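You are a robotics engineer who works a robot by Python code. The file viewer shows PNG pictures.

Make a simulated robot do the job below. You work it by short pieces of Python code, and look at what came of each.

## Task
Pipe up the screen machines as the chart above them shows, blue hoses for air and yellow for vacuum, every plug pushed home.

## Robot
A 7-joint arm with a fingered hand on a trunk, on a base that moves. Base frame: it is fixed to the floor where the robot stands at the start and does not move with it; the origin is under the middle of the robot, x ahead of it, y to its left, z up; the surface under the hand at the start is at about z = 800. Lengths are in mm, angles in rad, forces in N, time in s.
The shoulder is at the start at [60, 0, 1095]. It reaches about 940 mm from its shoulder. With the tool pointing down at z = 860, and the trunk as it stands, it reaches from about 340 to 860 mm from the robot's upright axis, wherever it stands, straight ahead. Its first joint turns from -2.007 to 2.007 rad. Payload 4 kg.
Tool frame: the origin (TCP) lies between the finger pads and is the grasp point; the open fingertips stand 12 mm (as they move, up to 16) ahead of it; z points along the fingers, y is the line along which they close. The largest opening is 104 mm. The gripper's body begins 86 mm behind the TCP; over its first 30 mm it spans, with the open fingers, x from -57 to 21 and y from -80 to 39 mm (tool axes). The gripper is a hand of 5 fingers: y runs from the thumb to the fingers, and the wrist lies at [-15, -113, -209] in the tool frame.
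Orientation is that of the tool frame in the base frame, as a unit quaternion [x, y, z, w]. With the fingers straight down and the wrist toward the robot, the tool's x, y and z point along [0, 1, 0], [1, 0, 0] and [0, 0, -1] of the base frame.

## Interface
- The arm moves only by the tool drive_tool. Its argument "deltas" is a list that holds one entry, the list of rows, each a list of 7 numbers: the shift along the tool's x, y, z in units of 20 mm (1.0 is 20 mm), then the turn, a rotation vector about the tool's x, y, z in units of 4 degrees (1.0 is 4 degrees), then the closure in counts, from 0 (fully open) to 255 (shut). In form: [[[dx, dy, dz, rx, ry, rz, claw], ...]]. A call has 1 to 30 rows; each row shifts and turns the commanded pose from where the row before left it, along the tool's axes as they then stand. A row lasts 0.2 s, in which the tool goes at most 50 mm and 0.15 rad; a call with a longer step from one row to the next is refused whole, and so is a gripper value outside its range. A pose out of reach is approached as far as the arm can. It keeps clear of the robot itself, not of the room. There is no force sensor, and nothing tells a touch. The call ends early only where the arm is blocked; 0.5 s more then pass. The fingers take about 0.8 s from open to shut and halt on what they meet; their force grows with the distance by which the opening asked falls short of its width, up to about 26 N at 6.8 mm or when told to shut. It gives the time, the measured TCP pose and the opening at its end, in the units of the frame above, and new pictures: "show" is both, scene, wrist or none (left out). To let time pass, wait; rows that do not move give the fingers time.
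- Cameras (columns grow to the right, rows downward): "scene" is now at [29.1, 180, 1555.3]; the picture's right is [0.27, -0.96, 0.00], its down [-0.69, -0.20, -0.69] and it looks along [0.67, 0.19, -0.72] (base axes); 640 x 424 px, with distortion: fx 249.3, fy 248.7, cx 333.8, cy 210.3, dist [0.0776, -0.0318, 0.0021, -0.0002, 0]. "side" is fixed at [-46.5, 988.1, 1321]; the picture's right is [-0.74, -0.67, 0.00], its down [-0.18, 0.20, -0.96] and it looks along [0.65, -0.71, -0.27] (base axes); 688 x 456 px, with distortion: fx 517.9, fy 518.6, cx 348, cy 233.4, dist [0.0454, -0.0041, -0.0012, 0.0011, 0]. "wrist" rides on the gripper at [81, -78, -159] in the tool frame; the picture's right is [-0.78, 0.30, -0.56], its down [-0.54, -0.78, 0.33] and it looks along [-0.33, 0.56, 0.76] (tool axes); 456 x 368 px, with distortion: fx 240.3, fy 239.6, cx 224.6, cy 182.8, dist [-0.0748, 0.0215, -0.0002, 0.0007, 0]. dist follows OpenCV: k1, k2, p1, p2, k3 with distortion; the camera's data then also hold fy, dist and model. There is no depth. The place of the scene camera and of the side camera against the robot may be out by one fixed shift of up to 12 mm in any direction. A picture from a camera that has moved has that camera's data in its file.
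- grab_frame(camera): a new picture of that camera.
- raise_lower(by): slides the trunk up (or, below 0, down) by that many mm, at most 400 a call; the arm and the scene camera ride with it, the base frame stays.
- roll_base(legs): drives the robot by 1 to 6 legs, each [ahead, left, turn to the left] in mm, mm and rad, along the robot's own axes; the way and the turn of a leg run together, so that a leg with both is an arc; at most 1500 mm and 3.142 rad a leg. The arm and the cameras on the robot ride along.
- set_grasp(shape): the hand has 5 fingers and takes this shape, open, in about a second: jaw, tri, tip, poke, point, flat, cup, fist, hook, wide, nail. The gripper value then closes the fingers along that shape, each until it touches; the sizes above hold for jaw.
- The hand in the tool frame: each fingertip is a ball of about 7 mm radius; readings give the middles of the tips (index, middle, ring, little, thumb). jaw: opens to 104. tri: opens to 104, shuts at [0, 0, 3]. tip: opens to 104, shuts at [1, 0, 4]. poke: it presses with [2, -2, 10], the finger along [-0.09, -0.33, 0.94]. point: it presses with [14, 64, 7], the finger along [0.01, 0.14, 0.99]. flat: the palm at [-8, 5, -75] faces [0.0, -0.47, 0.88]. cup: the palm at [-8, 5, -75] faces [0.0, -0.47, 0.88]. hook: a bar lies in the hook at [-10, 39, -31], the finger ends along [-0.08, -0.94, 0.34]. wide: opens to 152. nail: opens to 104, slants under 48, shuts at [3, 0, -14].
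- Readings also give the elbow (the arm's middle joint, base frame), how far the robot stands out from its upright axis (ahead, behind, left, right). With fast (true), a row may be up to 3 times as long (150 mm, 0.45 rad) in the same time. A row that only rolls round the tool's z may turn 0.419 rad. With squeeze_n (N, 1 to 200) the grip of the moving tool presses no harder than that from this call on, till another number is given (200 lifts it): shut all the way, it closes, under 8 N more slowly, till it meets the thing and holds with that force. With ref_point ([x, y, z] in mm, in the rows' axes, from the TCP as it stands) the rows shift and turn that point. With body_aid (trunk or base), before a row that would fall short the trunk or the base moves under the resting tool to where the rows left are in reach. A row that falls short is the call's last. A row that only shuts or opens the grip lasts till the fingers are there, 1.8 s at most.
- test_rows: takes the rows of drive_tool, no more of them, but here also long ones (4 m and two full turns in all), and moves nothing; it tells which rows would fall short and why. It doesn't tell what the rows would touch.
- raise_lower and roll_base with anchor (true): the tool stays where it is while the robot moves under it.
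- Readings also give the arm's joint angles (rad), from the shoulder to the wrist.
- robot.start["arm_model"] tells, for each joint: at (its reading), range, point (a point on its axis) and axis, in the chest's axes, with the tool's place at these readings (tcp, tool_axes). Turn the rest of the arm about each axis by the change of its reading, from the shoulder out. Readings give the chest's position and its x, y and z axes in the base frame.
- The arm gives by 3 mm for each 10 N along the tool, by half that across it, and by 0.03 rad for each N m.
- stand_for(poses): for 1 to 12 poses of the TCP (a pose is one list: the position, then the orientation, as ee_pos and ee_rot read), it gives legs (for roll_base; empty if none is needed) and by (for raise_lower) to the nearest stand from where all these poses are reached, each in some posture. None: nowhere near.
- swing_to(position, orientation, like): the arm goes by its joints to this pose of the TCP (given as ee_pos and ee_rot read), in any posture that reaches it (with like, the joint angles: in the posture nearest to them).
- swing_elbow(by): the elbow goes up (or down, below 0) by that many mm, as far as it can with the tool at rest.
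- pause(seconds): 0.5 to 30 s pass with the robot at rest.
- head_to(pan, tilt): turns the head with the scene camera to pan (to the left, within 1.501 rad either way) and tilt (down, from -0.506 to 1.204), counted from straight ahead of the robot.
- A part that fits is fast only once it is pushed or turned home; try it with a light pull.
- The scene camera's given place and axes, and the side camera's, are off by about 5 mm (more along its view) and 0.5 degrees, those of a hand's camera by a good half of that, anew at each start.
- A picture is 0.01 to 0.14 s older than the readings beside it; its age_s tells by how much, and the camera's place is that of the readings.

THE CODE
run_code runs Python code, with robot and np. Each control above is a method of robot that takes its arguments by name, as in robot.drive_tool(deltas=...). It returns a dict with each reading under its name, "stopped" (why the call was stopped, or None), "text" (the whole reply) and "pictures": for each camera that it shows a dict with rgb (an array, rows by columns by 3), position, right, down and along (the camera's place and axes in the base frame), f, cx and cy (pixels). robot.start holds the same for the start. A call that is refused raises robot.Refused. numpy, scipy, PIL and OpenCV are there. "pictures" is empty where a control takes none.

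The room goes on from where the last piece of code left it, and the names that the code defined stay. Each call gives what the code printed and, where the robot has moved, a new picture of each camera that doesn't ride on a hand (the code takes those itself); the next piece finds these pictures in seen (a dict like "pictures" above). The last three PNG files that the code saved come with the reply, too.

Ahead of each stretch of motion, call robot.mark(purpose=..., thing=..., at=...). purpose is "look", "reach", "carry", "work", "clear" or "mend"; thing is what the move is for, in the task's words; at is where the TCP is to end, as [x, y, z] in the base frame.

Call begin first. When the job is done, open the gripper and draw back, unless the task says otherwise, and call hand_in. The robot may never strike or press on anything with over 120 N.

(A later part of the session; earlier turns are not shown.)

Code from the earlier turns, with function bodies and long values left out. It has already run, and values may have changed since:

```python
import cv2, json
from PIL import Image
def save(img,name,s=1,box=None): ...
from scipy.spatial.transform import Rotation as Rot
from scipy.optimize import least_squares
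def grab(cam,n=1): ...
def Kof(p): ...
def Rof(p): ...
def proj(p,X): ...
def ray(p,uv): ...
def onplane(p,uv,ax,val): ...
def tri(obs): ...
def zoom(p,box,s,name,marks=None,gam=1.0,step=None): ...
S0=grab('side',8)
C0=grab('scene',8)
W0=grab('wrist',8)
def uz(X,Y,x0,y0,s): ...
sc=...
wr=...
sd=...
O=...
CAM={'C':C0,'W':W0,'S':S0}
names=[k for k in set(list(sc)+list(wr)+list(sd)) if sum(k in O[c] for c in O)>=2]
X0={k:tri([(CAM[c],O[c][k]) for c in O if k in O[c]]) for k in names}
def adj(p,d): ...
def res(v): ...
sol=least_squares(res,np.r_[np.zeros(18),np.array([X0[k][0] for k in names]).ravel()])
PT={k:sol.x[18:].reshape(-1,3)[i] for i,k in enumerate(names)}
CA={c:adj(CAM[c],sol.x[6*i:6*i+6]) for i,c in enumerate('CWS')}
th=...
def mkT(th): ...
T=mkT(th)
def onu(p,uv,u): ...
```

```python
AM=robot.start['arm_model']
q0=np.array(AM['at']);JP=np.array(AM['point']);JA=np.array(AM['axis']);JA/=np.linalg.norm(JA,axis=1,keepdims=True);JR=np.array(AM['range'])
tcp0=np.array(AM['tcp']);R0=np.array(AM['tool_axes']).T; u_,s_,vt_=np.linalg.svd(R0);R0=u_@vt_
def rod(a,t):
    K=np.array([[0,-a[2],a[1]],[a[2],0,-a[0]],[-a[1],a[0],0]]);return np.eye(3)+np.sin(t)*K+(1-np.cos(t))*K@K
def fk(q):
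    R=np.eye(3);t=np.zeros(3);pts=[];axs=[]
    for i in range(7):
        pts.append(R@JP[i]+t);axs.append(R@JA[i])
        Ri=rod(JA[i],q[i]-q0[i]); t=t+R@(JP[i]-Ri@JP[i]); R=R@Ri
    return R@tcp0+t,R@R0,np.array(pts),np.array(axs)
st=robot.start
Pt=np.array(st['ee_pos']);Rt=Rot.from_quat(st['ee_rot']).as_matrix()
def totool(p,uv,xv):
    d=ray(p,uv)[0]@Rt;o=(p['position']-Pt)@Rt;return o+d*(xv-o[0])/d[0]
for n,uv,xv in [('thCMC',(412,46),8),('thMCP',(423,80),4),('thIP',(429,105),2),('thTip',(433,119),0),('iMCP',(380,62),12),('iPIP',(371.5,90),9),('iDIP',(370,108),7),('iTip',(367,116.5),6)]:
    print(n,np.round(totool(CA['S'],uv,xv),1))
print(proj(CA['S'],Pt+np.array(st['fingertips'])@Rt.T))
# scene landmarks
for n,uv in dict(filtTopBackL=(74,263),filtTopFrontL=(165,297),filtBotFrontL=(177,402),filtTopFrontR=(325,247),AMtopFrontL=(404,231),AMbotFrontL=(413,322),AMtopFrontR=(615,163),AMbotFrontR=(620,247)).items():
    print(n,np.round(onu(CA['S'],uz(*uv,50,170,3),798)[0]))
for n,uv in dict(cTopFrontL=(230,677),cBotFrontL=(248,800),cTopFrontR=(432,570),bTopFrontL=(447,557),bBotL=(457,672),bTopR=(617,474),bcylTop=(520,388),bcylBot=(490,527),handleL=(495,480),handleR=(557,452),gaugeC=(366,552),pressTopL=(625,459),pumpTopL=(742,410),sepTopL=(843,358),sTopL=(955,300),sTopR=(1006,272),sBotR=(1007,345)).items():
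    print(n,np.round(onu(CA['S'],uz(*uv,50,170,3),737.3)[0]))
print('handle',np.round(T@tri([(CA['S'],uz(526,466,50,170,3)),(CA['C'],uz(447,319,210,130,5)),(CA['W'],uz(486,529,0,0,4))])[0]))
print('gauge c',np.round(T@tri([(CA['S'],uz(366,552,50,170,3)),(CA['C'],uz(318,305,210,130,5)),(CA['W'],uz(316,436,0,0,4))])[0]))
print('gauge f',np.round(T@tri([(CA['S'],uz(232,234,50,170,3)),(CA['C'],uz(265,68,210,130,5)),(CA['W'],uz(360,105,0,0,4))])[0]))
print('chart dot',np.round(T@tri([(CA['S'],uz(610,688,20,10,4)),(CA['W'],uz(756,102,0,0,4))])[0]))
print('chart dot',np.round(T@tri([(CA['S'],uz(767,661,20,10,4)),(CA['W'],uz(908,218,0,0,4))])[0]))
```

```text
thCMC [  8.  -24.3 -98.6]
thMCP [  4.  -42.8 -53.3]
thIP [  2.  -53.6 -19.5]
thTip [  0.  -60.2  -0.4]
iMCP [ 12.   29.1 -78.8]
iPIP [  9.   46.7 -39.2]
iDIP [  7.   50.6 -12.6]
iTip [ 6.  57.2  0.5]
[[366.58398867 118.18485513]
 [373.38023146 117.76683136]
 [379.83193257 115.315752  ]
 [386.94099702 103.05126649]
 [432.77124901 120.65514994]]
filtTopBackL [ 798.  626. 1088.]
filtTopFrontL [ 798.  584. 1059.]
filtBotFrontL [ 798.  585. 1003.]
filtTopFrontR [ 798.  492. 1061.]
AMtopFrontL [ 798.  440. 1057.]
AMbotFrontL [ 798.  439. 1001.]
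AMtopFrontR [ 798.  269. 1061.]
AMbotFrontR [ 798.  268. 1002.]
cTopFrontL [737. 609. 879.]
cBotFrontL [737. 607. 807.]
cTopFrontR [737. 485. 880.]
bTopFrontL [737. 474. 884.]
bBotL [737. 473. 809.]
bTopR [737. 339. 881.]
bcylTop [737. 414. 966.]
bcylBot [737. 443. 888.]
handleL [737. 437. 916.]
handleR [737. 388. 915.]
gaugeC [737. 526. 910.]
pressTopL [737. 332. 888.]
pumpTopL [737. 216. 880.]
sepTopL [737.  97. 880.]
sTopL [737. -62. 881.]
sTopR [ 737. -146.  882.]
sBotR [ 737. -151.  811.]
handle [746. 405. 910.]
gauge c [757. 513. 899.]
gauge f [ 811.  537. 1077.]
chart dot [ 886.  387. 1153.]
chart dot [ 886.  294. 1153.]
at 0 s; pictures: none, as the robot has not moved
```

```python
UPV=np.array([0,0,1.])
def handR(d,typ,a,phi=0):
    """tool axes (columns) in the same frame as d; a,phi in deg; phi>0: hand leans to the right of the plug's heading"""
    d=np.array(d,float);d/=np.linalg.norm(d)
    n0=UPV-d*(d@UPV);n0/=np.linalg.norm(n0); r=np.cross(d,n0)
    ph=np.radians(phi);a=np.radians(a); n=n0*np.cos(ph)+r*np.sin(ph)
    z=d*np.sin(a)-n*np.cos(a); x=d*np.cos(a)+n*np.sin(a)
    if typ=='B': x=-x
    return np.stack([x,np.cross(z,x),z],1)
def ik(P,R,q,it=60,qn=None):
    q=q.copy();mid=JR.mean(1);hr=(JR[:,1]-JR[:,0])/2
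    for i in range(it):
        p,r,pts,axs=fk(q)
        e=np.r_[(P-p)/300,Rot.from_matrix(R@r.T).as_rotvec()]
        J=np.r_[np.cross(axs,p-pts).T/300,axs.T]
        Ji=J.T@np.linalg.inv(J@J.T+1e-4*np.eye(6))
        dq=Ji@e
        dq+=(np.eye(7)-Ji@J)@(-.15*((q-mid)/hr)**3)
        m=np.abs(dq).max()
        if m>.3: dq*=.3/m
        q=np.clip(q+dq,JR[:,0],JR[:,1])
    p,r,pts,axs=fk(q)
    return q,np.linalg.norm(P-p)+300*np.linalg.norm(Rot.from_matrix(R@r.T).as_rotvec()),pts
poses=[('Apick',(614,344,812),handR((0,1,0),'A',35)),('Ains c',(712,547,853),handR((1,0,0),'A',35,20)),('Bpick',(615,230,812),handR((0,-1,0),'B',47)),('Bins f',(773,559,1017),handR((1,0,0),'B',47,0)),
('Apick Y3',(592,570,812),handR((0,1,0),'A',35)),('Ains fup',(773,559,1017),handR((1,0,0),'A',35,20)),('Apick B5',(480,265,812),handR((0,1,0),'A',35)),('Ains UP',(712,300,853),handR((1,0,0),'A',35,40)),('Bpick B5',(480,-81,812),handR((0,-1,0),'B',47)),('Bins s',(712,-111,853),handR((1,0,0),'B',47,0)),
('Apick Y2',(685,200,812),handR((0,1,0),'A',35)),('Ains V3',(773,-96,1017),handR((1,0,0),'A',35,20)),('Bpick Y2',(685,-106,812),handR((0,-1,0),'B',47)),('Bins V3',(773,-96,1017),handR((1,0,0),'B',47,0)),('Apick back',(560,300,812),handR((-1,1,0),'A',35)),('Bpick back',(560,300,812),handR((-1,-1,0),'B',47))]
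np.set_printoptions(suppress=True,linewidth=160)
for base in [(80,200,1096),(80,200,1200)]:
    print(base);q=q0.copy()
    for n,P,R in poses:
        q,e,pts=ik(np.array(P)-np.array(base),R,q,120)
        print('%-11s'%n,np.round(q,2),round(e,1),'elbow',np.round(pts[3]+base),'wrist',np.round(pts[5]+base))
```

```text
(80, 200, 1096)
Apick       [ 0.32  0.96  0.4   1.99 -0.63 -0.47  0.68] 0.0 elbow [ 411.  109. 1297.] wrist [501. 212. 975.]
Ains c      [-0.36  1.26  0.78  1.1   1.67 -1.3   0.11] 0.0 elbow [ 451.  315. 1205.] wrist [ 580.  598. 1045.]
Bpick       [-0.42  0.96  0.03  1.84  1.44 -0.94 -1.46] 0.0 elbow [ 401.  316. 1296.] wrist [502. 373. 966.]
Bins f      [-0.08  0.88  0.66  1.31 -0.5   0.14 -1.11] 0.0 elbow [ 408.  220. 1320.] wrist [ 630.  446. 1171.]
Apick Y3    [-0.22  1.03  0.48  1.81  0.3  -0.52  0.18] 0.0 elbow [ 432.  265. 1276.] wrist [479. 438. 975.]
Ains fup    [-0.41  1.18  0.92  0.69  1.7  -1.53 -0.29] 0.0 elbow [ 436.  327. 1230.] wrist [ 641.  610. 1209.]
Apick B5    [ 0.83  0.98  0.53  2.36 -0.72 -0.58  0.31] 0.0 elbow [ 335.  -17. 1290.] wrist [367. 133. 975.]
Ains UP     [ 0.42  1.02  0.83  1.74  1.51 -0.68  0.18] 0.0 elbow [ 412.   77. 1279.] wrist [ 580.  282. 1051.]
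Bpick B5    [ 0.31  0.91 -0.23  2.27  0.2  -0.98 -0.84] 0.0 elbow [ 403.  113. 1310.] wrist [367.  62. 966.]
Bins s      [ 0.56  1.25 -0.44  1.03 -1.67 -1.43 -0.13] 0.0 elbow [ 420.   21. 1207.] wrist [ 569. -224. 1007.]
Apick Y2    [ 0.21  1.   -0.1   1.68 -1.37 -0.73  1.51] 0.0 elbow [ 426.  135. 1286.] wrist [572.  68. 975.]
Ains V3     [-0.15  1.28 -1.51  1.22 -1.6  -1.06  3.  ] 296.3 elbow [ 470.  248. 1198.] wrist [ 638.  -59. 1213.]
Bpick Y2    [-0.35  1.43 -1.04  1.63 -0.35 -0.37  0.5 ] 0.0 elbow [ 464.  318. 1145.] wrist [572.  37. 966.]
Bins V3     [ 0.48  1.1  -0.56  0.82 -1.65 -1.54  0.24] 0.0 elbow [ 416.   54. 1255.] wrist [ 630. -209. 1171.]
Apick back  [-0.12  1.02 -0.37  1.72 -1.7  -1.19  1.34] 0.0 elbow [ 436.  234. 1278.] wrist [573. 126. 975.]
Bpick back  [-1.19  2.21 -2.02  1.37 -1.85 -1.73  3.  ] 163.3 elbow [244. 460. 889.] wrist [584. 480. 968.]
(80, 200, 1200)
Apick       [ 0.06  1.22  0.11  1.83 -0.66 -0.72  0.83] 0.0 elbow [ 467.  177. 1322.] wrist [501. 212. 975.]
Ains c      [-0.39  1.47  0.76  1.    1.54 -1.22  0.18] 0.0 elbow [ 461.  330. 1236.] wrist [ 580.  598. 1045.]
Bpick       [-0.48  1.26 -0.03  1.69  1.37 -0.91 -1.29] 0.0 elbow [ 435.  351. 1309.] wrist [502. 373. 966.]
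Bins f      [-0.17  1.02  0.49  1.33 -0.68 -0.08 -0.92] 0.0 elbow [ 434.  248. 1383.] wrist [ 630.  446. 1171.]
Apick Y3    [-0.19  1.35  0.51  1.66  0.16 -0.64  0.14] 0.0 elbow [ 474.  262. 1278.] wrist [479. 438. 975.]
Ains fup    [-0.39  1.31  0.9   0.77  1.63 -1.41 -0.16] 0.0 elbow [ 452.  326. 1290.] wrist [ 641.  610. 1209.]
Apick B5    [ 0.69  1.31  0.33  2.17 -0.76 -0.76  0.24] 0.0 elbow [ 400.  -17. 1289.] wrist [367. 133. 975.]
Ains UP     [ 0.24  1.18  0.57  1.66  1.25 -0.52  0.48] 0.0 elbow [ 453.  121. 1334.] wrist [ 580.  282. 1051.]
Bpick B5    [ 0.03  1.37 -0.44  2.08  0.27 -1.06 -0.47] 0.0 elbow [ 482.  188. 1272.] wrist [367.  62. 966.]
Bins s      [ 0.57  1.49 -0.49  0.88 -1.54 -1.41 -0.2 ] 0.0 elbow [ 433.   11. 1227.] wrist [ 569. -224. 1007.]
Apick Y2    [ 0.3   1.27  0.01  1.53 -1.26 -0.69  1.29] 0.0 elbow [ 458.   99. 1305.] wrist [572.  68. 975.]
Ains V3     [ 0.28  0.93 -0.29  1.3   0.24  0.35  1.29] 0.0 elbow [ 408.  121. 1411.] wrist [ 641.  -45. 1209.]
Bpick Y2    [-0.29  1.64 -0.94  1.48  0.06 -0.37  0.21] 0.0 elbow [ 473.  300. 1175.] wrist [572.  37. 966.]
Bins V3     [ 0.48  1.25 -0.54  0.84 -1.59 -1.46  0.09] 0.0 elbow [ 434.   45. 1310.] wrist [ 630. -209. 1171.]
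Apick back  [-0.07  1.29 -0.3   1.57 -1.6  -1.13  1.22] 0.0 elbow [ 475.  223. 1297.] wrist [573. 126. 975.]
Bpick back  [-0.9   1.48 -0.54  1.22 -0.23  1.16  1.31] 0.0 elbow [ 356.  471. 1234.] wrist [581. 481. 966.]
at 0 s; pictures: none, as the robot has not moved
```

```python
def show(r,keys=('stopped','time','ee_pos','ee_rot','finger_gap','fingertips','joint angles','elbow','robot x, y, heading','chest position')):
    print({k:r.get(k) for k in keys})
robot.mark(purpose='reach',thing='blue hose for the compressor',at=[565,419,812])
r=robot.set_grasp(shape='tip');show(r)
S1=grab('side',4);W1=grab('wrist',8)
zoom(S1,(340,0,540,140),5,'a.png',gam=.6)
r=robot.roll_base(legs=[[76.7,215.2,0.129]]);show(r)
r=robot.raise_lower(by=110);show(r)
W2=grab('wrist',8);zoom(W2,(0,0,456,368),2,'b.png',step=50)
ST=r
```

```text
{'stopped': None, 'time': 0.9, 'ee_pos': [429.6, 343.2, 1281.5], 'ee_rot': [0.707, 0.707, -0.002, 0.0], 'finger_gap': 103.1, 'fingertips': [[0.9, 57.6, 2.2], [-8.5, -4.5, -42.2], [-24.5, -8.1, -51.5], [-37.0, -9.4, -54.9], [-0.1, -59.9, 1.9]], 'joint angles': [-0.543, 0.215, 0.464, 1.222, -0.634, 1.365, 0.997], 'elbow': [122.0, 38.4, 1435.3], 'robot x, y, heading': [-0.2, -0.4, -0.002], 'chest position': [1.3, 0.9, 1095.9]}
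{'stopped': None, 'time': 3.0, 'ee_pos': [441.3, 619.0, 1281.2], 'ee_rot': [0.657, 0.754, -0.001, 0.0], 'finger_gap': 104.1, 'fingertips': [[1.0, 57.8, 1.6], [-9.0, -4.3, -46.3], [-25.1, -7.0, -54.7], [-35.9, -8.5, -61.0], [-0.3, -60.2, 1.4]], 'joint angles': [-0.543, 0.215, 0.466, 1.222, -0.634, 1.365, 0.997], 'elbow': [177.7, 275.9, 1439.4], 'robot x, y, heading': [63.7, 220.1, 0.132], 'chest position': [63.6, 221.6, 1094.9]}
{'stopped': None, 'time': 4.8, 'ee_pos': [441.7, 619.4, 1389.8], 'ee_rot': [0.657, 0.754, -0.001, 0.0], 'finger_gap': 104.1, 'fingertips': [[1.0, 57.8, 1.6], [-9.0, -4.3, -46.3], [-25.1, -7.0, -54.7], [-35.9, -8.5, -61.0], [-0.3, -60.2, 1.4]], 'joint angles': [-0.546, 0.215, 0.461, 1.222, -0.632, 1.363, 0.997], 'elbow': [181.6, 274.0, 1545.8], 'robot x, y, heading': [63.7, 220.3, 0.132], 'chest position': [63.9, 222.5, 1204.8]}
at 5 s; pictures: scene, side, a.png, b.png
```

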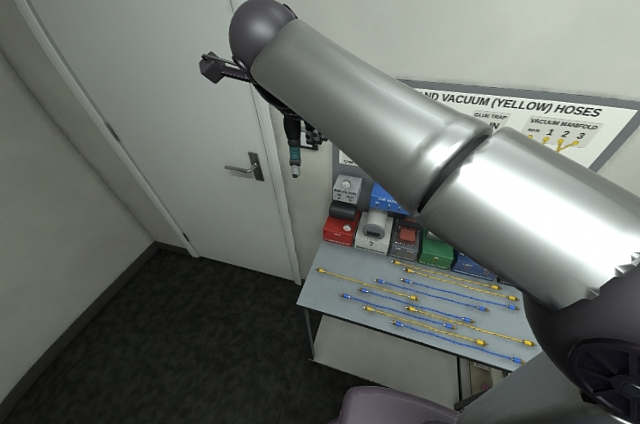

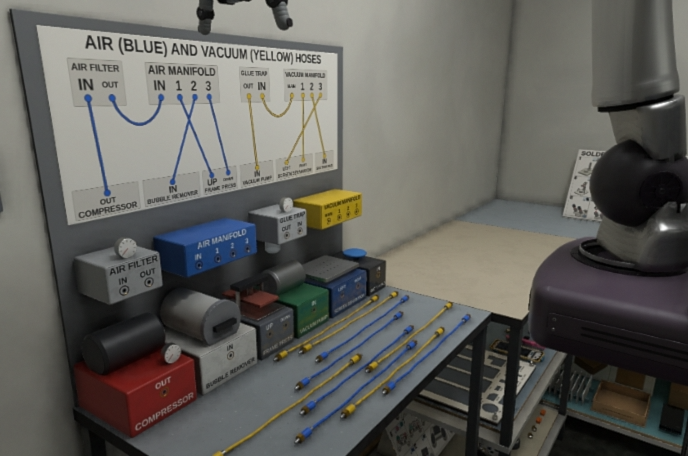

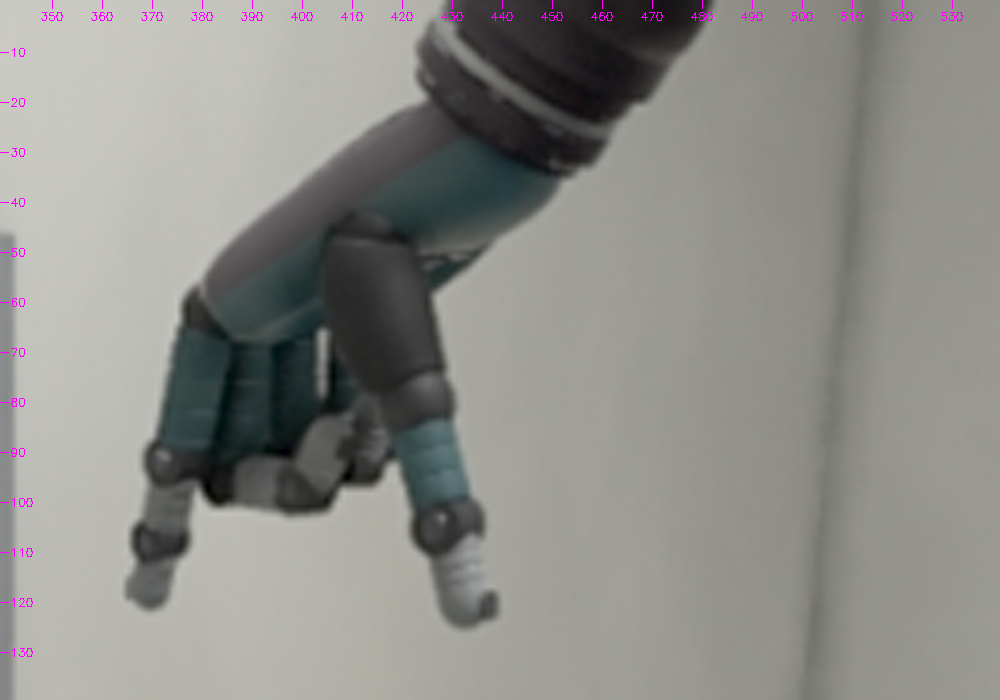

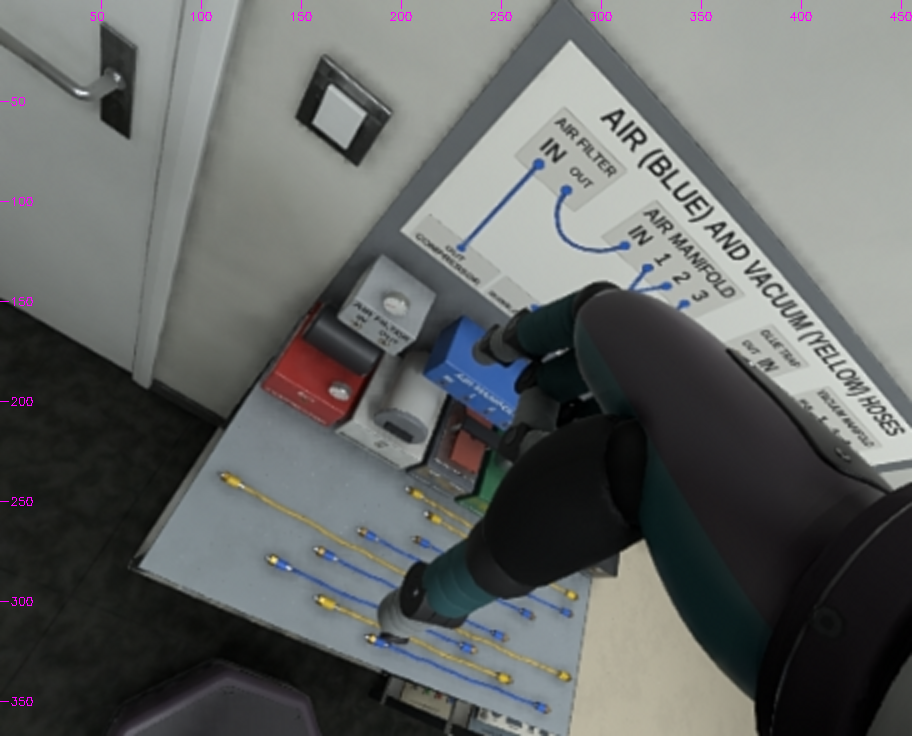

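```python
from scipy.interpolate import CubicSpline, PchipInterpolator
from scipy.spatial.transform import RotationSpline, Slerp
def pose_of(r): return T@np.array(r['ee_pos']), T@Rot.from_quat(r['ee_rot']).as_matrix()   # table axes
CMD={}
CMD['P'],CMD['R']=pose_of(ST);CMD['g']=0
def mkpath(wps,vmax=36,wmax=.11,ease=True,start=None,nmin=2):
    """wps: list of (P,R,g) in table axes; smooth path, returns list of (P,R,g)"""
    s=start or (CMD['P'],CMD['R'],CMD['g'])
    W=[s]+[(np.array(w[0],float),w[1],w[2]) for w in wps]
    L=[0]
    for a,b in zip(W[:-1],W[1:]):
        L.append(L[-1]+max(np.linalg.norm(b[0]-a[0])/vmax,np.linalg.norm(Rot.from_matrix(a[1].T@b[1]).as_rotvec())/wmax,1e-3))
    L=np.array(L);Ps=np.array([w[0] for w in W]);Rs=Rot.from_matrix(np.array([w[1] for w in W]))
    fp=PchipInterpolator(L,Ps) if len(W)>2 else (lambda t:Ps[0]+np.outer(np.atleast_1d(t)/L[-1],Ps[1]-Ps[0]))
    fr=Slerp(L,Rs)
    tt=np.linspace(0,L[-1],400);PP=fp(tt);RR=fr(tt)
    ds=np.maximum(np.linalg.norm(np.diff(PP,axis=0),axis=1)/vmax,(RR[:-1].inv()*RR[1:]).magnitude()/wmax)+1e-9
    S=np.r_[0,np.cumsum(ds)]
    n=max(nmin,int(np.ceil(S[-1]+(2 if ease else 0))))
    w=np.ones(n)
    if ease and n>=5: w[0]=w[-1]=.33;w[1]=w[-2]=.67
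    elif ease and n>=3: w[0]=w[-1]=.5
    ts=np.clip(np.interp(np.cumsum(w)/w.sum()*S[-1],S,tt),0,L[-1])
    G=np.interp(ts,L,[w_[2] for w_ in W])
    return [(p,r,g) for p,r,g in zip(fp(ts),fr(ts).as_matrix(),G)]
def torows(path,start=None):
    P,R=(start or (CMD['P'],CMD['R']))[:2];rows=[]
    for p,r,g in path:
        rows.append([float(x) for x in np.r_[R.T@(p-P)/20,np.degrees(Rot.from_matrix(R.T@r).as_rotvec())/4]]+[int(round(g))]);P,R=p,r
    return rows
def test(path):
    rows=torows(path)
    if len(rows)>30:
        idx=np.unique(np.round(np.linspace(0,len(path)-1,30)).astype(int));rows=torows([path[i] for i in idx])
    return robot.test_rows(deltas=[rows])['text']
LOG=[]
def run(path,verbose=True,**kw):
    global ST
    for i in range(0,len(path),30):
        seg=path[i:i+30]
        r=robot.drive_tool(deltas=[torows(seg)],**kw);ST=r
        CMD['P'],CMD['R'],CMD['g']=seg[-1]
        LOG.append((r['time'],seg[-1],{k:v for k,v in r.items() if k not in('pictures','text')}))
        if r['stopped']: print('STOPPED',r['stopped'],r['text']);break
    if verbose: status()
    return r
def status():
    P,R=pose_of(ST)
    print('t',ST['time'],'P',np.round(P,1),'err',np.round(P-CMD['P'],1),'roterr',np.round(np.degrees(Rot.from_matrix(R@CMD['R'].T).as_rotvec()),2),'gap',ST['finger_gap'],'idx',ST['fingertips'][0],'th',ST['fingertips'][4],'q',np.round(ST['joint angles'],2),'elb',np.round(T@np.array(ST['elbow'])))
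def mark(purpose,thing,P): robot.mark(purpose=purpose,thing=thing,at=[float(round(x,1)) for x in T.T@np.array(P,float)])
Rp=handR((0,1,0),'A',30)
path=mkpath([((590,400,1080),handR((0,1,0),'A',18),120),((640,240,880),Rp,180)])
print(len(path),test(path))
```

```text
20 every row is in reach
fingertips at the last pose, as now bent (base frame): [[661.0, 327.0, 881.0], [604.0, 286.0, 918.0], [603.0, 268.0, 917.0], [603.0, 255.0, 917.0], [544.0, 311.0, 880.0]]
at 5 s; pictures: scene, side
```

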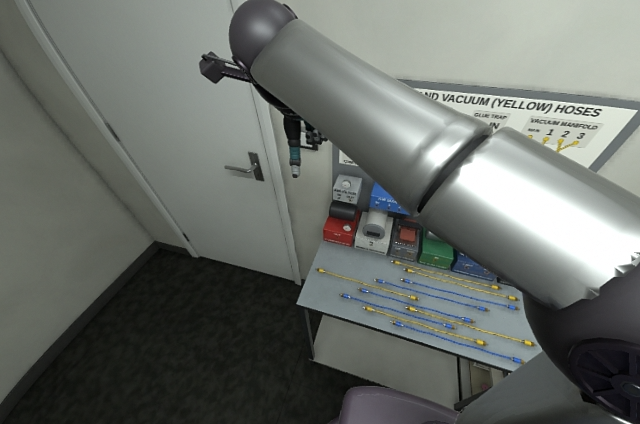

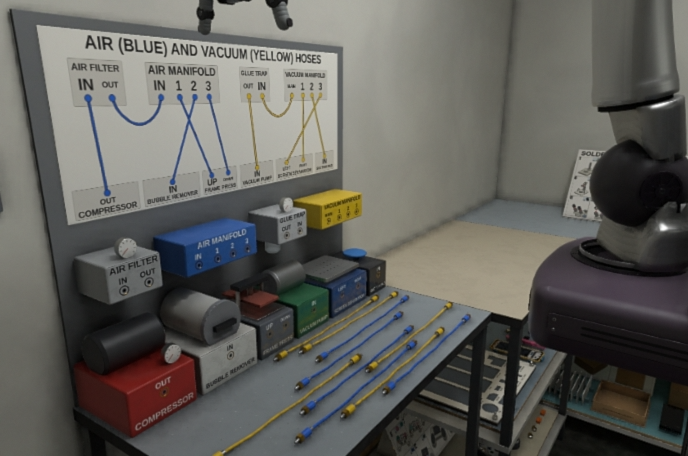

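```python
VIEWS=[]
def wview(tag,n=8):
    p=grab('wrist',n);p['st']={k:v for k,v in ST.items() if k not in('pictures','text')};p['tag']=tag;VIEWS.append(p);return p
C2=grab('scene',4)
mark('reach','blue hose for the compressor',(643,248,812))
run(mkpath([((590,400,1080),handR((0,1,0),'A',18),120),((612,330,985),handR((0,1,0),'A',24),150)]))
V1=wview('mid')
run(mkpath([((640,240,870),Rp,185)]))
V2=wview('hoverB1L')
zoom(V1,(0,0,330,368),3,'a.png');zoom(V2,(0,0,330,368),3,'b.png')
```

```text
t 9.2 P [610.7 326.2 986.8] err [-1.3 -3.8  1.8] roterr [ 0.23  0.31 -0.24] gap 43.8 idx [0.0, 28.9, 4.4] th [0.1, -28.4, 2.6] q [ 0.13  0.62  0.19  2.1  -0.73 -0.34  0.93] elb [ 353.  188. 1489.]
t 11.4 P [640.  237.1 871.7] err [-0.  -2.9  1.7] roterr [0.07 0.21 0.08] gap 28.6 idx [-0.5, 22.0, 3.7] th [-0.3, -23.5, 4.0] q [ 0.4   1.04  0.18  1.86 -1.05 -0.54  0.95] elb [ 430.   95. 1382.]
at 11 s; pictures: scene, side, a.png, b.png
```

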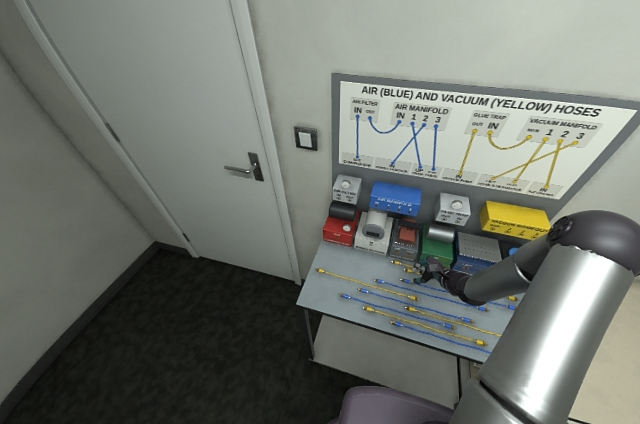

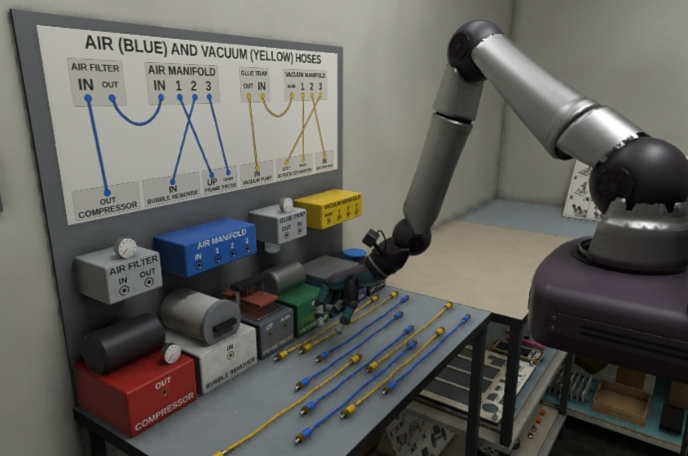

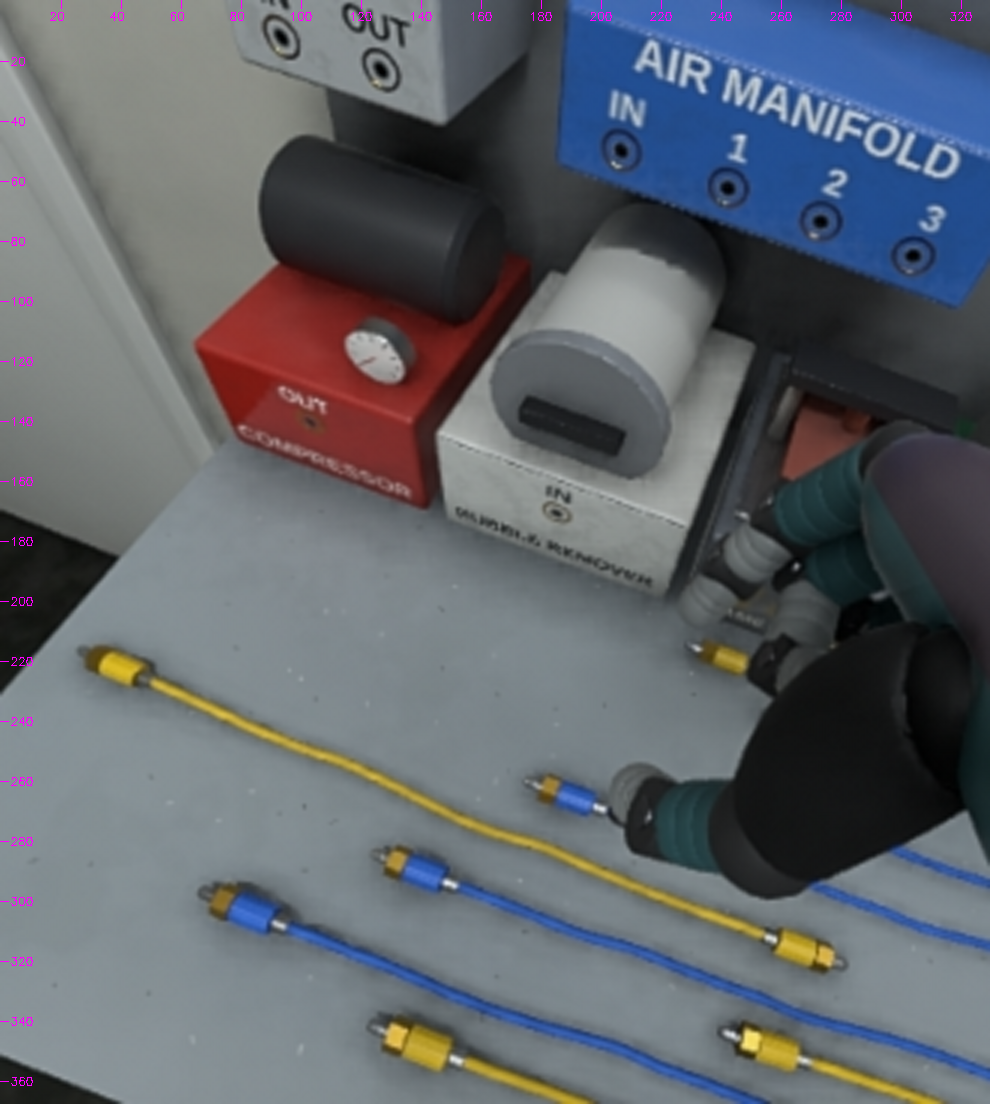

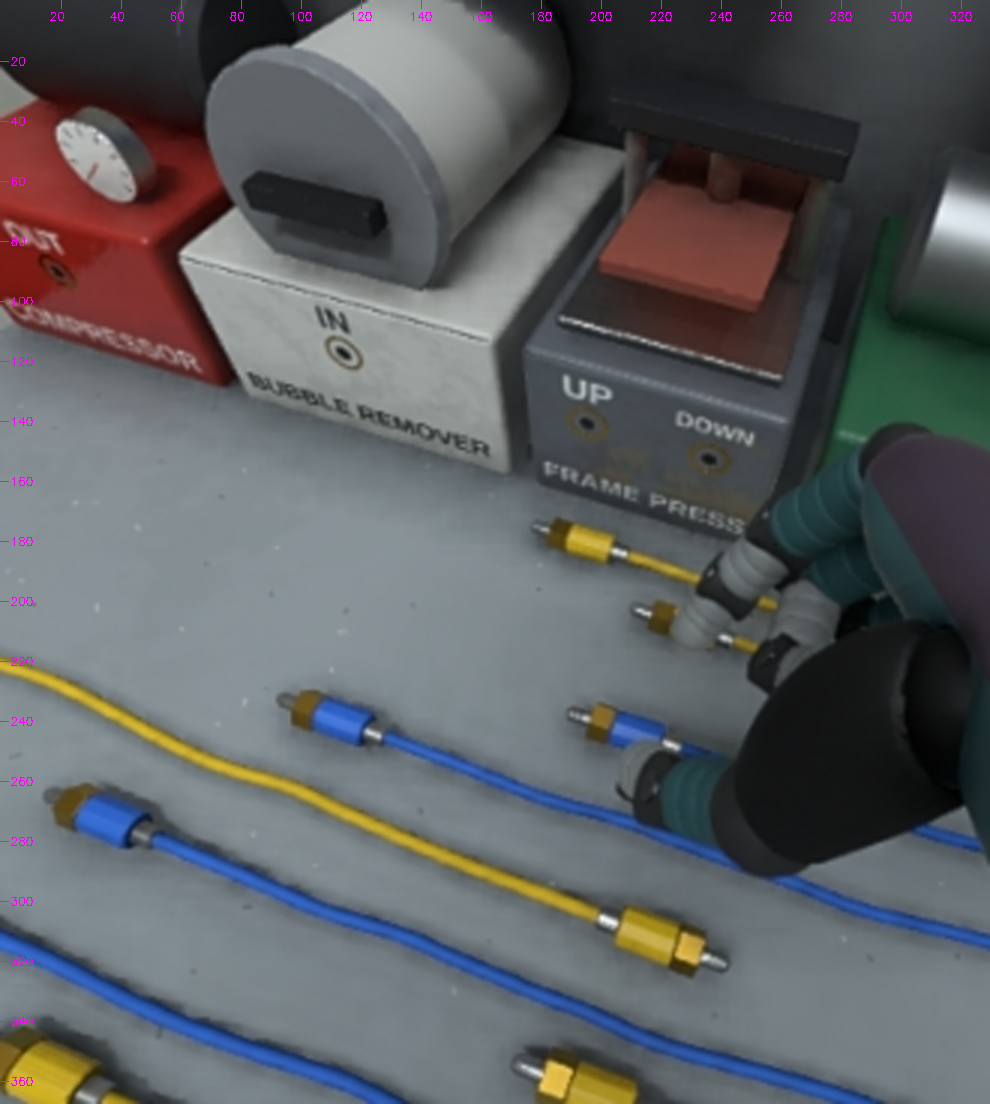

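```python
V2=wview('hoverB1L',24);VIEWS.pop(-2)
def rect(p,org,e1,e2,w,h,s=8,gam=1):
    """rectified view of a plane (table axes)"""
    a=(np.arange(int(w*s))+.5)/s-w/2;b=(np.arange(int(h*s))+.5)/s-h/2
    A,B=np.meshgrid(a,b);X=np.array(org)+A[...,None]*np.array(e1)+B[...,None]*np.array(e2)
    uv=proj(p,X.reshape(-1,3)@T).reshape(len(b),len(a),2).astype(np.float32)
    im=cv2.remap(p['rgbf'],uv[...,0],uv[...,1],cv2.INTER_CUBIC)
    return np.clip(255*(np.clip(im,0,255)/255)**gam,0,255).astype(np.uint8)
def axview(p,c,d,w=80,h=34,s=12):
    c=np.array(c,float);d=np.array(d,float);v=c-T@p['position'];e2=np.cross(v,d);e2/=np.linalg.norm(e2)
    im=rect(p,c,d,e2,w,h,s).copy()
    for x in range(-int(w/2)//5*5+5,int(w/2),5):
        X=int((x+w/2)*s);cv2.line(im,(X,0),(X,10),(255,0,255),1);cv2.putText(im,str(x),(X-8,24),0,.4,(255,0,255),1)
    for y in range(-15,16,5):
        Y=int((y+h/2)*s);cv2.line(im,(0,Y),(10,Y),(255,0,255),1);cv2.putText(im,str(y),(12,Y+4),0,.4,(255,0,255),1)
    return im
ims=[axview(V2,T@PT['Y3R'],(0,-1,0)),axview(V2,T@PT['B2L'],(0,1,0)),axview(V2,T@PT['B1L'],(0,1,0))]
Image.fromarray(np.vstack(ims)).save('a.png')
ims=[rect(V,T@PT[k],(0,-1,0),(0,0,-1),30,30,10) for V,k in [(V2,'bIN'),(V2,'UP'),(V2,'DOWN'),(V2,'cOUT'),(V1,'fOUT'),(V1,'A1'),(V1,'A3'),(V1,'bIN')]]
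Image.fromarray(np.vstack([np.hstack(ims[:4]),np.hstack(ims[4:])])).save('b.png')
for V in (W0,W2,V1,V2):
    s_=V.get('st')
    if s_:
        P,R=np.array(s_['ee_pos']),Rot.from_quat(s_['ee_rot']).as_matrix()
        print(np.round((V['position']-P)@R,2),np.round(Rof(V)@R,4).tolist())
```

```text
[  82.11  -78.87 -158.54] [[-0.7731, 0.2976, -0.5602], [-0.5385, -0.7745, 0.3318], [-0.3351, 0.5582, 0.759]]
[  81.71  -77.94 -159.21] [[-0.7752, 0.2956, -0.5583], [-0.5354, -0.7764, 0.3324], [-0.3353, 0.5566, 0.7602]]
at 11 s; pictures: a.png, b.png
```

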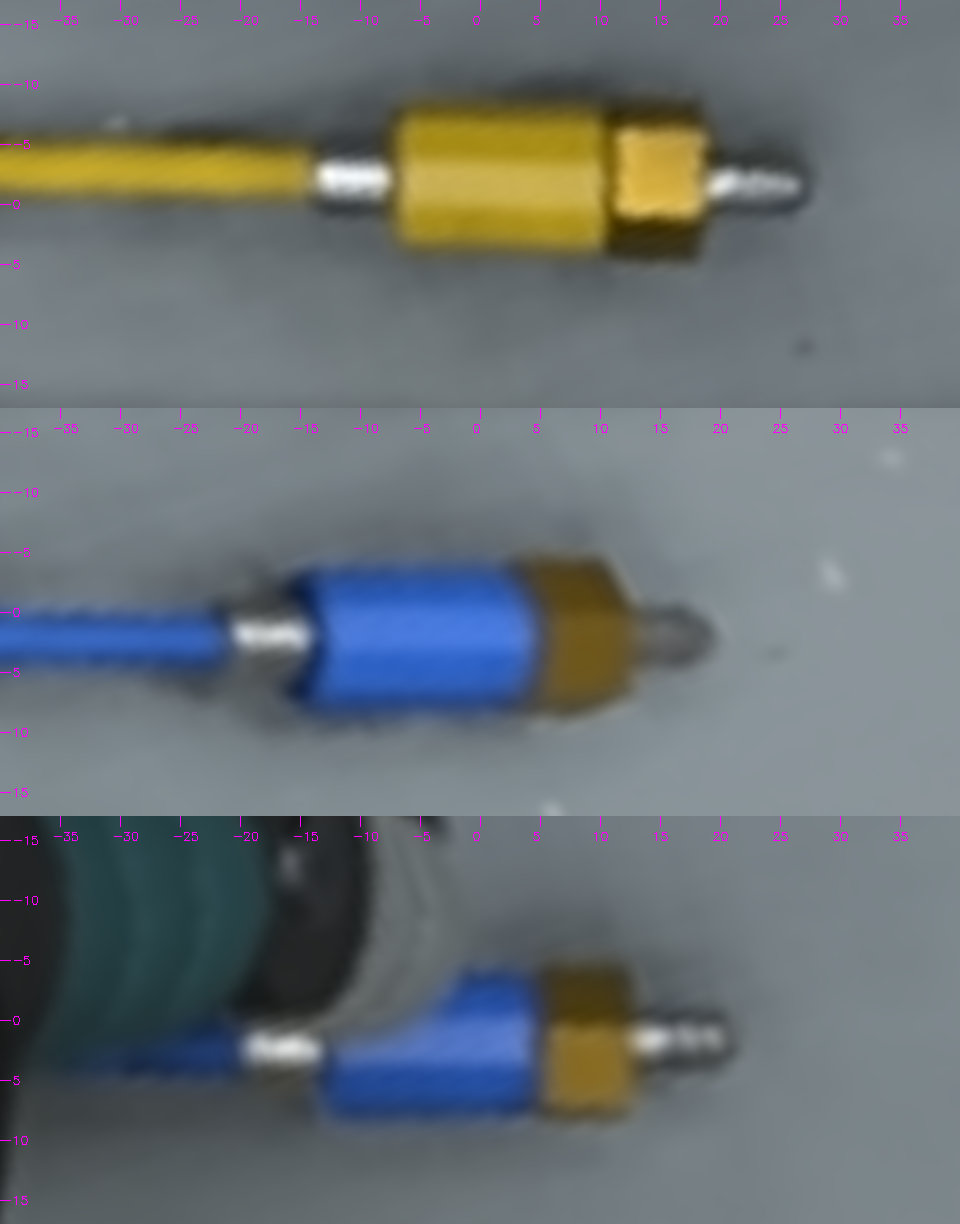

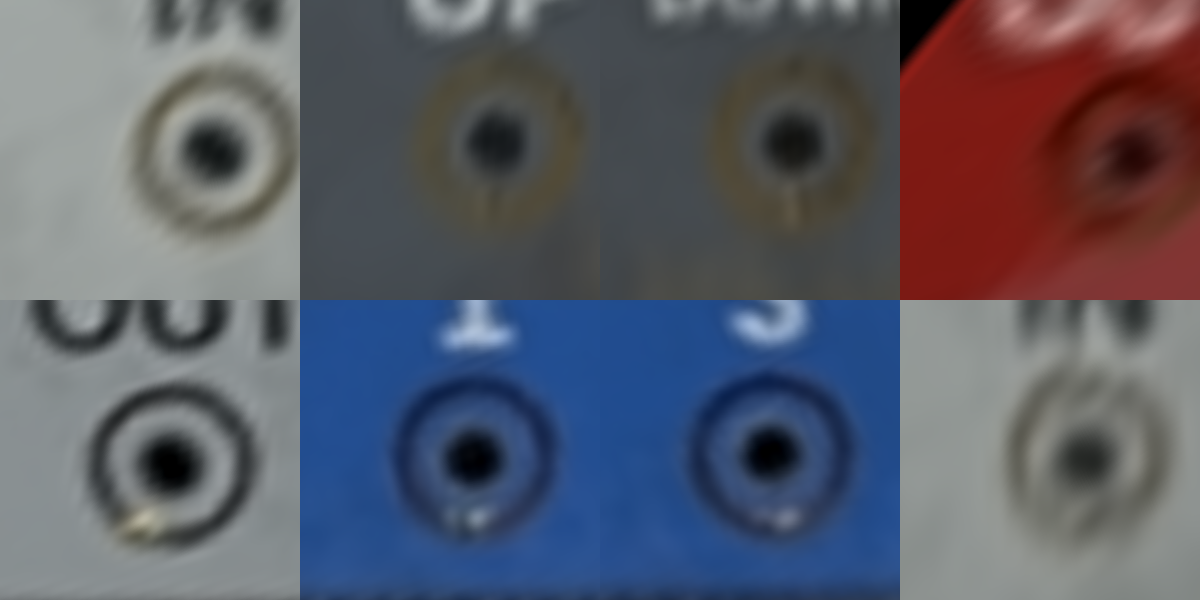

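```python
from scipy.ndimage import map_coordinates, gaussian_filter, spline_filter
from scipy.optimize import minimize
def projT(p,X): return proj(p,np.atleast_2d(X)@T)
def samp(p,uv):
    if 'spl' not in p: p['spl']=[spline_filter(p['rgbf'][...,c].astype(float),3) for c in range(3)]
    return np.stack([map_coordinates(p['spl'][c],[uv[:,1],uv[:,0]],order=3,prefilter=False,mode='nearest') for c in range(3)],1)
_g=np.array([(a,b) for a in np.arange(-9,9.1,.75) for b in np.arange(.375,9.1,.75) if a*a+b*b<=81])
_r=np.linalg.norm(_g,axis=1)
def sockfind(p,X,rad=8):
    X=np.array(X,float)
    G=np.c_[np.zeros(len(_g)),_g]
    best=None
    cs=[(a,b) for a in np.arange(-rad,rad+.1,1.) for b in np.arange(-rad,rad+.1,1.)]
    inn=G[_r<2.4];inn=np.r_[inn,-inn];out=G[(_r>3.8)&(_r<5.4)][::2];out=np.r_[out,-out]
    sc=[]
    for a,b in cs:
        c=X+[0,a,b];o=samp(p,projT(p,c+out)).mean(1);sc.append(samp(p,projT(p,c+inn)).mean()/np.percentile(o,30))
    c0=np.array(cs[int(np.argmin(sc))])
    w=np.where(_r<5,1,.5)[:,None]
    def f(c):
        C=X+[0,c[0],c[1]];return (w*(samp(p,projT(p,C+G))-samp(p,projT(p,C-G)))).ravel()
    s=least_squares(f,c0,loss='soft_l1',f_scale=4,diff_step=None,x_scale=1,jac='3-point')
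    C=X+[0,s.x[0],s.x[1]];return projT(p,C)[0],C,min(sc)
SK={k:T@PT[k] for k in 'cOUT bIN UP DOWN pIN LEFT RIGHT fIN fOUT AIN A1 A2 A3 gOUT gIN'.split()}
for k in ['gOUT','gIN','MAIN','V1','V2','V3']: SK[k]=onu(CA['S'],O['S'][k],797.5)[0]
SK['sIN']=onu(CA['S'],O['S']['sIN'],737)[0]
LOW='cOUT bIN UP DOWN pIN LEFT RIGHT sIN'.split();UPP=[k for k in SK if k not in LOW]
S0=grab('side',1) and S0
def montage(ims,n):
    h,w=ims[0].shape[:2]
    ims=ims+[np.zeros_like(ims[0])]*(-len(ims)%n)
    return np.vstack([np.hstack(ims[i:i+n]) for i in range(0,len(ims),n)])
def sockim(p,C,lab,s=5):
    im=rect(p,C,(0,-1,0),(0,0,-1),26,26,s,.75).copy();c=int(13*s)
    cv2.circle(im,(c,c),int(8.2*s),(0,255,0),1);cv2.drawMarker(im,(c,c),(0,255,0),0,6);cv2.putText(im,lab,(2,12),0,.4,(255,0,255),1);return im
OB={};ims=[]
sets={'S':(CA['S'],list(SK),3),'W0':(CA['W'],'fIN fOUT AIN A1 A2 A3 gOUT gIN cOUT bIN UP DOWN'.split(),3),'V1':(V1,'fIN fOUT AIN A1 A2 A3 cOUT bIN'.split(),9),'V2':(V2,'cOUT bIN UP DOWN'.split(),10)}
for n,(p,ks,rad) in sets.items():
    OB[n]={}
    for k in ks:
        uv,C,sc_=sockfind(p,SK[k],rad);OB[n][k]=uv;ims.append(sockim(p,C,n+k))
Image.fromarray(montage(ims,9)).save('a.png')
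print([ (np.round(robot.grab_frame(camera='wrist')['pictures']['wrist']['position'],2)) for i in range(3)], V2['position'])
```

```text
[array([ 529.3,  297.3, 1050.7]), array([ 529.3,  297.3, 1050.7]), array([ 529.3,  297.3, 1050.7])] [ 529.3  297.3 1050.7]
at 11 s; pictures: a.png
```

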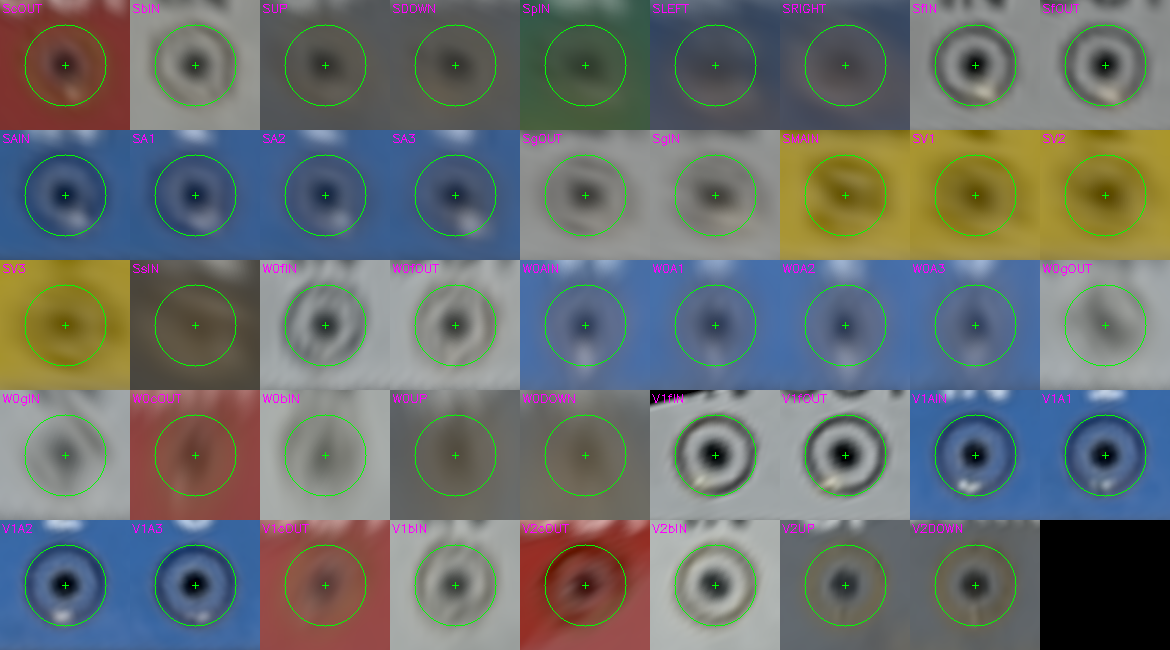

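```python
from scipy.special import ndtr
PARTS=[('hose',-24,-15.5,2.5),('fer',-15.5,-9,3.0),('body',-9,9,6.05),('hex',9,17,6.6),('nose',17,26,2.5)]
MO=np.array([[-.5,-.5,1],[.8,-.8,0],[.1,.1,.1]])
def dvec(yaw,pit): return np.array([np.cos(yaw)*np.cos(pit),np.sin(yaw)*np.cos(pit),np.sin(pit)])
def axcoords(o,D,c,d):
    n=np.cross(D,d);sn=np.linalg.norm(n,axis=1);n/=sn[:,None];cs=D@d
    w=o-c;rho=n@w
    sc=(w@d-cs*(D@w))/sn**2
    return rho,sc,sn,cs
def cover(o,D,c,d,w,parts=None):
    parts=parts or PARTS
    rho,sc,sn,cs=axcoords(o,D,c,d);cot=np.abs(cs)/sn
    order=range(len(parts)) if np.mean(cs)>0 else range(len(parts)-1,-1,-1)
    left=np.ones(len(D));cov=[None]*len(parts)
    for i in order:
        nm,s0,s1,r=parts[i];q=np.sqrt(np.maximum(r*r-rho**2,0.05));h=q*cot
        lo=(sc+h-s0)*sn;hi=(s1-sc+h)*sn
        if nm=='nose': hi=(s1-r-sc)*sn+q
        a=ndtr((r-np.abs(rho))/w)*ndtr(lo/w)*ndtr(hi/w)
        cov[i]=np.minimum(a,left);left=left-cov[i]
    return cov,left,rho,sc
class PV:
    def __init__(s,p,c,d,occ=(),sig=.65,smin=-21,smax=29,marg=3.2,parts=None):
        s.p=p;s.o=T@p['position'];s.parts=parts
        uv=projT(p,[c+d*smin,c+d*smax]);dist=np.linalg.norm(c-s.o);s.mm=dist/p['f']*max(((c-s.o)@(T@p['along']))/dist,.6)**1.2
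        m=int(14/s.mm)+3;H,Wd=p['rgb'].shape[:2]
        x0,y0=np.maximum(uv.min(0).astype(int)-m,0);x1,y1=np.minimum(uv.max(0).astype(int)+m,[Wd-1,H-1])
        xs,ys=np.meshgrid(np.arange(x0,x1+1),np.arange(y0,y1+1));px=np.c_[xs.ravel(),ys.ravel()]
        D=ray(p,px)@T.T;rho,sc,sn,cs=axcoords(s.o,D,c,d);ex=6.6*np.abs(cs)/sn
        k=(np.abs(rho)<6.6+max(marg,2.2*s.mm))&(sc>smin-ex*.3)&(sc<smax+ex*.3)
        for a,b,r in occ:
            a=np.array(a,float);b=np.array(b,float)
            for t in np.linspace(0,1,max(2,int(np.linalg.norm(b-a)/3))):
                w=a+(b-a)*t-s.o;k&=np.linalg.norm(np.cross(D,w),axis=1)>r
        s.px=px[k];s.D=D[k];s.Y=p['rgbf'][s.px[:,1],s.px[:,0]]@MO.T;s.w=sig*s.mm;s.box=(x0,y0,x1,y1)
        s.bg=np.c_[np.ones(k.sum()),(s.px-s.px.mean(0))/20];s.wt=np.ones(k.sum())
    def res(s,c,d):
        parts=s.parts or PARTS
        cov,left,rho,sc=cover(s.o,s.D,c,d,s.w,parts);B=[left[:,None]*s.bg]
        for (nm,s0,s1,r),a in zip(parts,cov):
            t=np.clip(rho/r,-1,1)
            B.append(np.c_[a,a*t,a*t*t] if (nm in('body','hex') and s.mm<1.4) else a[:,None])
        B=np.hstack(B)*s.wt[:,None];Y=s.Y*s.wt[:,None]
        s.co=np.linalg.solve(B.T@B+.02*np.eye(B.shape[1]),B.T@Y)
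        return (Y-B@s.co).ravel()
def lsq(f,x0,step,it=12,tol=1e-3):
    x=np.array(x0,float);step=np.array(step,float);r=f(x);lam=1e-3
    for i in range(it):
        J=np.stack([(f(x+step*e)-f(x-step*e))/2 for e in np.eye(len(x))],1);H=J.T@J;g=J.T@r;ok=False
        for j in range(6):
            dx=-np.linalg.solve(H+lam*np.diag(np.diag(H))+1e-9*np.eye(len(x)),g);rn=f(x+dx*step)
            if rn@rn<r@r: x=x+dx*step;r=rn;lam/=3;ok=True;break
            lam*=6
        if not ok or np.abs(dx).max()<.02: break
    return x,r,H/np.outer(step,step)
def fit_table(p,c,yaw,z=None,occ=(),rounds=3,marg0=6):
    c=np.array(c,float)
    if z is not None: c[2]=z
    x=np.array([c[0],c[1],yaw])
    for i in range(rounds):
        pv=PV(p,np.r_[x[:2],c[2]],dvec(x[2],0),occ,sig=[2,1,.65][max(0,3-rounds+i)],marg=marg0 if i==0 else 3.2)
        x,r,H=lsq(lambda x:pv.res(np.r_[x[:2],c[2]],dvec(x[2],0)),x,[.1,.1,.005])
    return np.r_[x[:2],c[2]],x[2],np.sqrt(np.mean(r**2))
def plugim(p,c,d,lab='',s=6,w=72,h=30,extra=None,gam=.85):
    c=np.array(c,float);v=c-T@p['position'];v/=np.linalg.norm(v);e2=np.cross(v,d);sn=np.linalg.norm(e2);e2/=sn;e1=np.cross(e2,v);cs=abs(v@d)
    o=c+d*6;im=rect(p,o,e1,e2,w,h,s,gam).copy()
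    def px(X):
        X=np.atleast_2d(X);oc=T@p['position'];t=((o-oc)@v)/((X-oc)@v);Y=oc+(X-oc)*t[:,None]-o
        return np.c_[(Y@e1+w/2)*s-.5,(Y@e2+h/2)*s-.5]
    n=np.cross(d,e2);an=np.linspace(0,2*np.pi,24)
    for nm,s0,s1,r in PARTS[2:]:
        ring=r*(np.outer(np.cos(an),e2)+np.outer(np.sin(an),n))
        pts=np.r_[c+d*s0+ring,c+d*s1+ring] if nm!='nose' else np.r_[c+d*s0+ring,c+d*(s1-r)+r*(np.outer(np.cos(an),e2)+np.outer(np.sin(an),e1))]
        hull=cv2.convexHull((px(pts)*16).astype(np.int32));cv2.polylines(im,[hull],True,(0,255,0),1,cv2.LINE_AA,4)
    if extra is not None:
        for pts in extra: cv2.polylines(im,[(px(pts)*16).astype(np.int32)],False,(255,0,255),1,cv2.LINE_AA,4)
    cv2.putText(im,lab,(2,12),0,.4,(255,0,255),1);return im
PL={k:T@PT[k] for k in PT if k not in SK}
yaw_of=lambda k:np.pi/2 if k[-1]=='L' else -np.pi/2
ims=[];OP={}
psets={'S':(CA['S'],'Y1L Y2L B1L B2L B3L B4L Y5L B5L Y3R Y4L B3R B4R Y5R B5R Y4R B2R B1R'.split()),'W0':(CA['W'],'Y1L Y2L B1L B2L B3L B4L Y5L B5L Y3R Y4L B3R B4R Y3L'.split()),'V1':(V1,'Y3L B2L B3L B4L Y5L Y4L Y3R'.split()),'V2':(V2,'Y1L B2L B3L Y3R'.split())}
for n,(p,ks) in psets.items():
    OP[n]={}
    for k in ks:
        c0=PL[k]+(np.array([0,-3,0]) if n in('V1','V2') else 0)
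        c,yw,e=fit_table(p,c0,yaw_of(k));OP[n][k]=projT(p,c)[0];ims.append(plugim(p,c,dvec(yw,0),'%s %s %.0f'%(n,k,np.degrees(yw)),s=3))
Image.fromarray(montage(ims,6)).save('a.png')
```

```text
at 11 s; pictures: a.png
```

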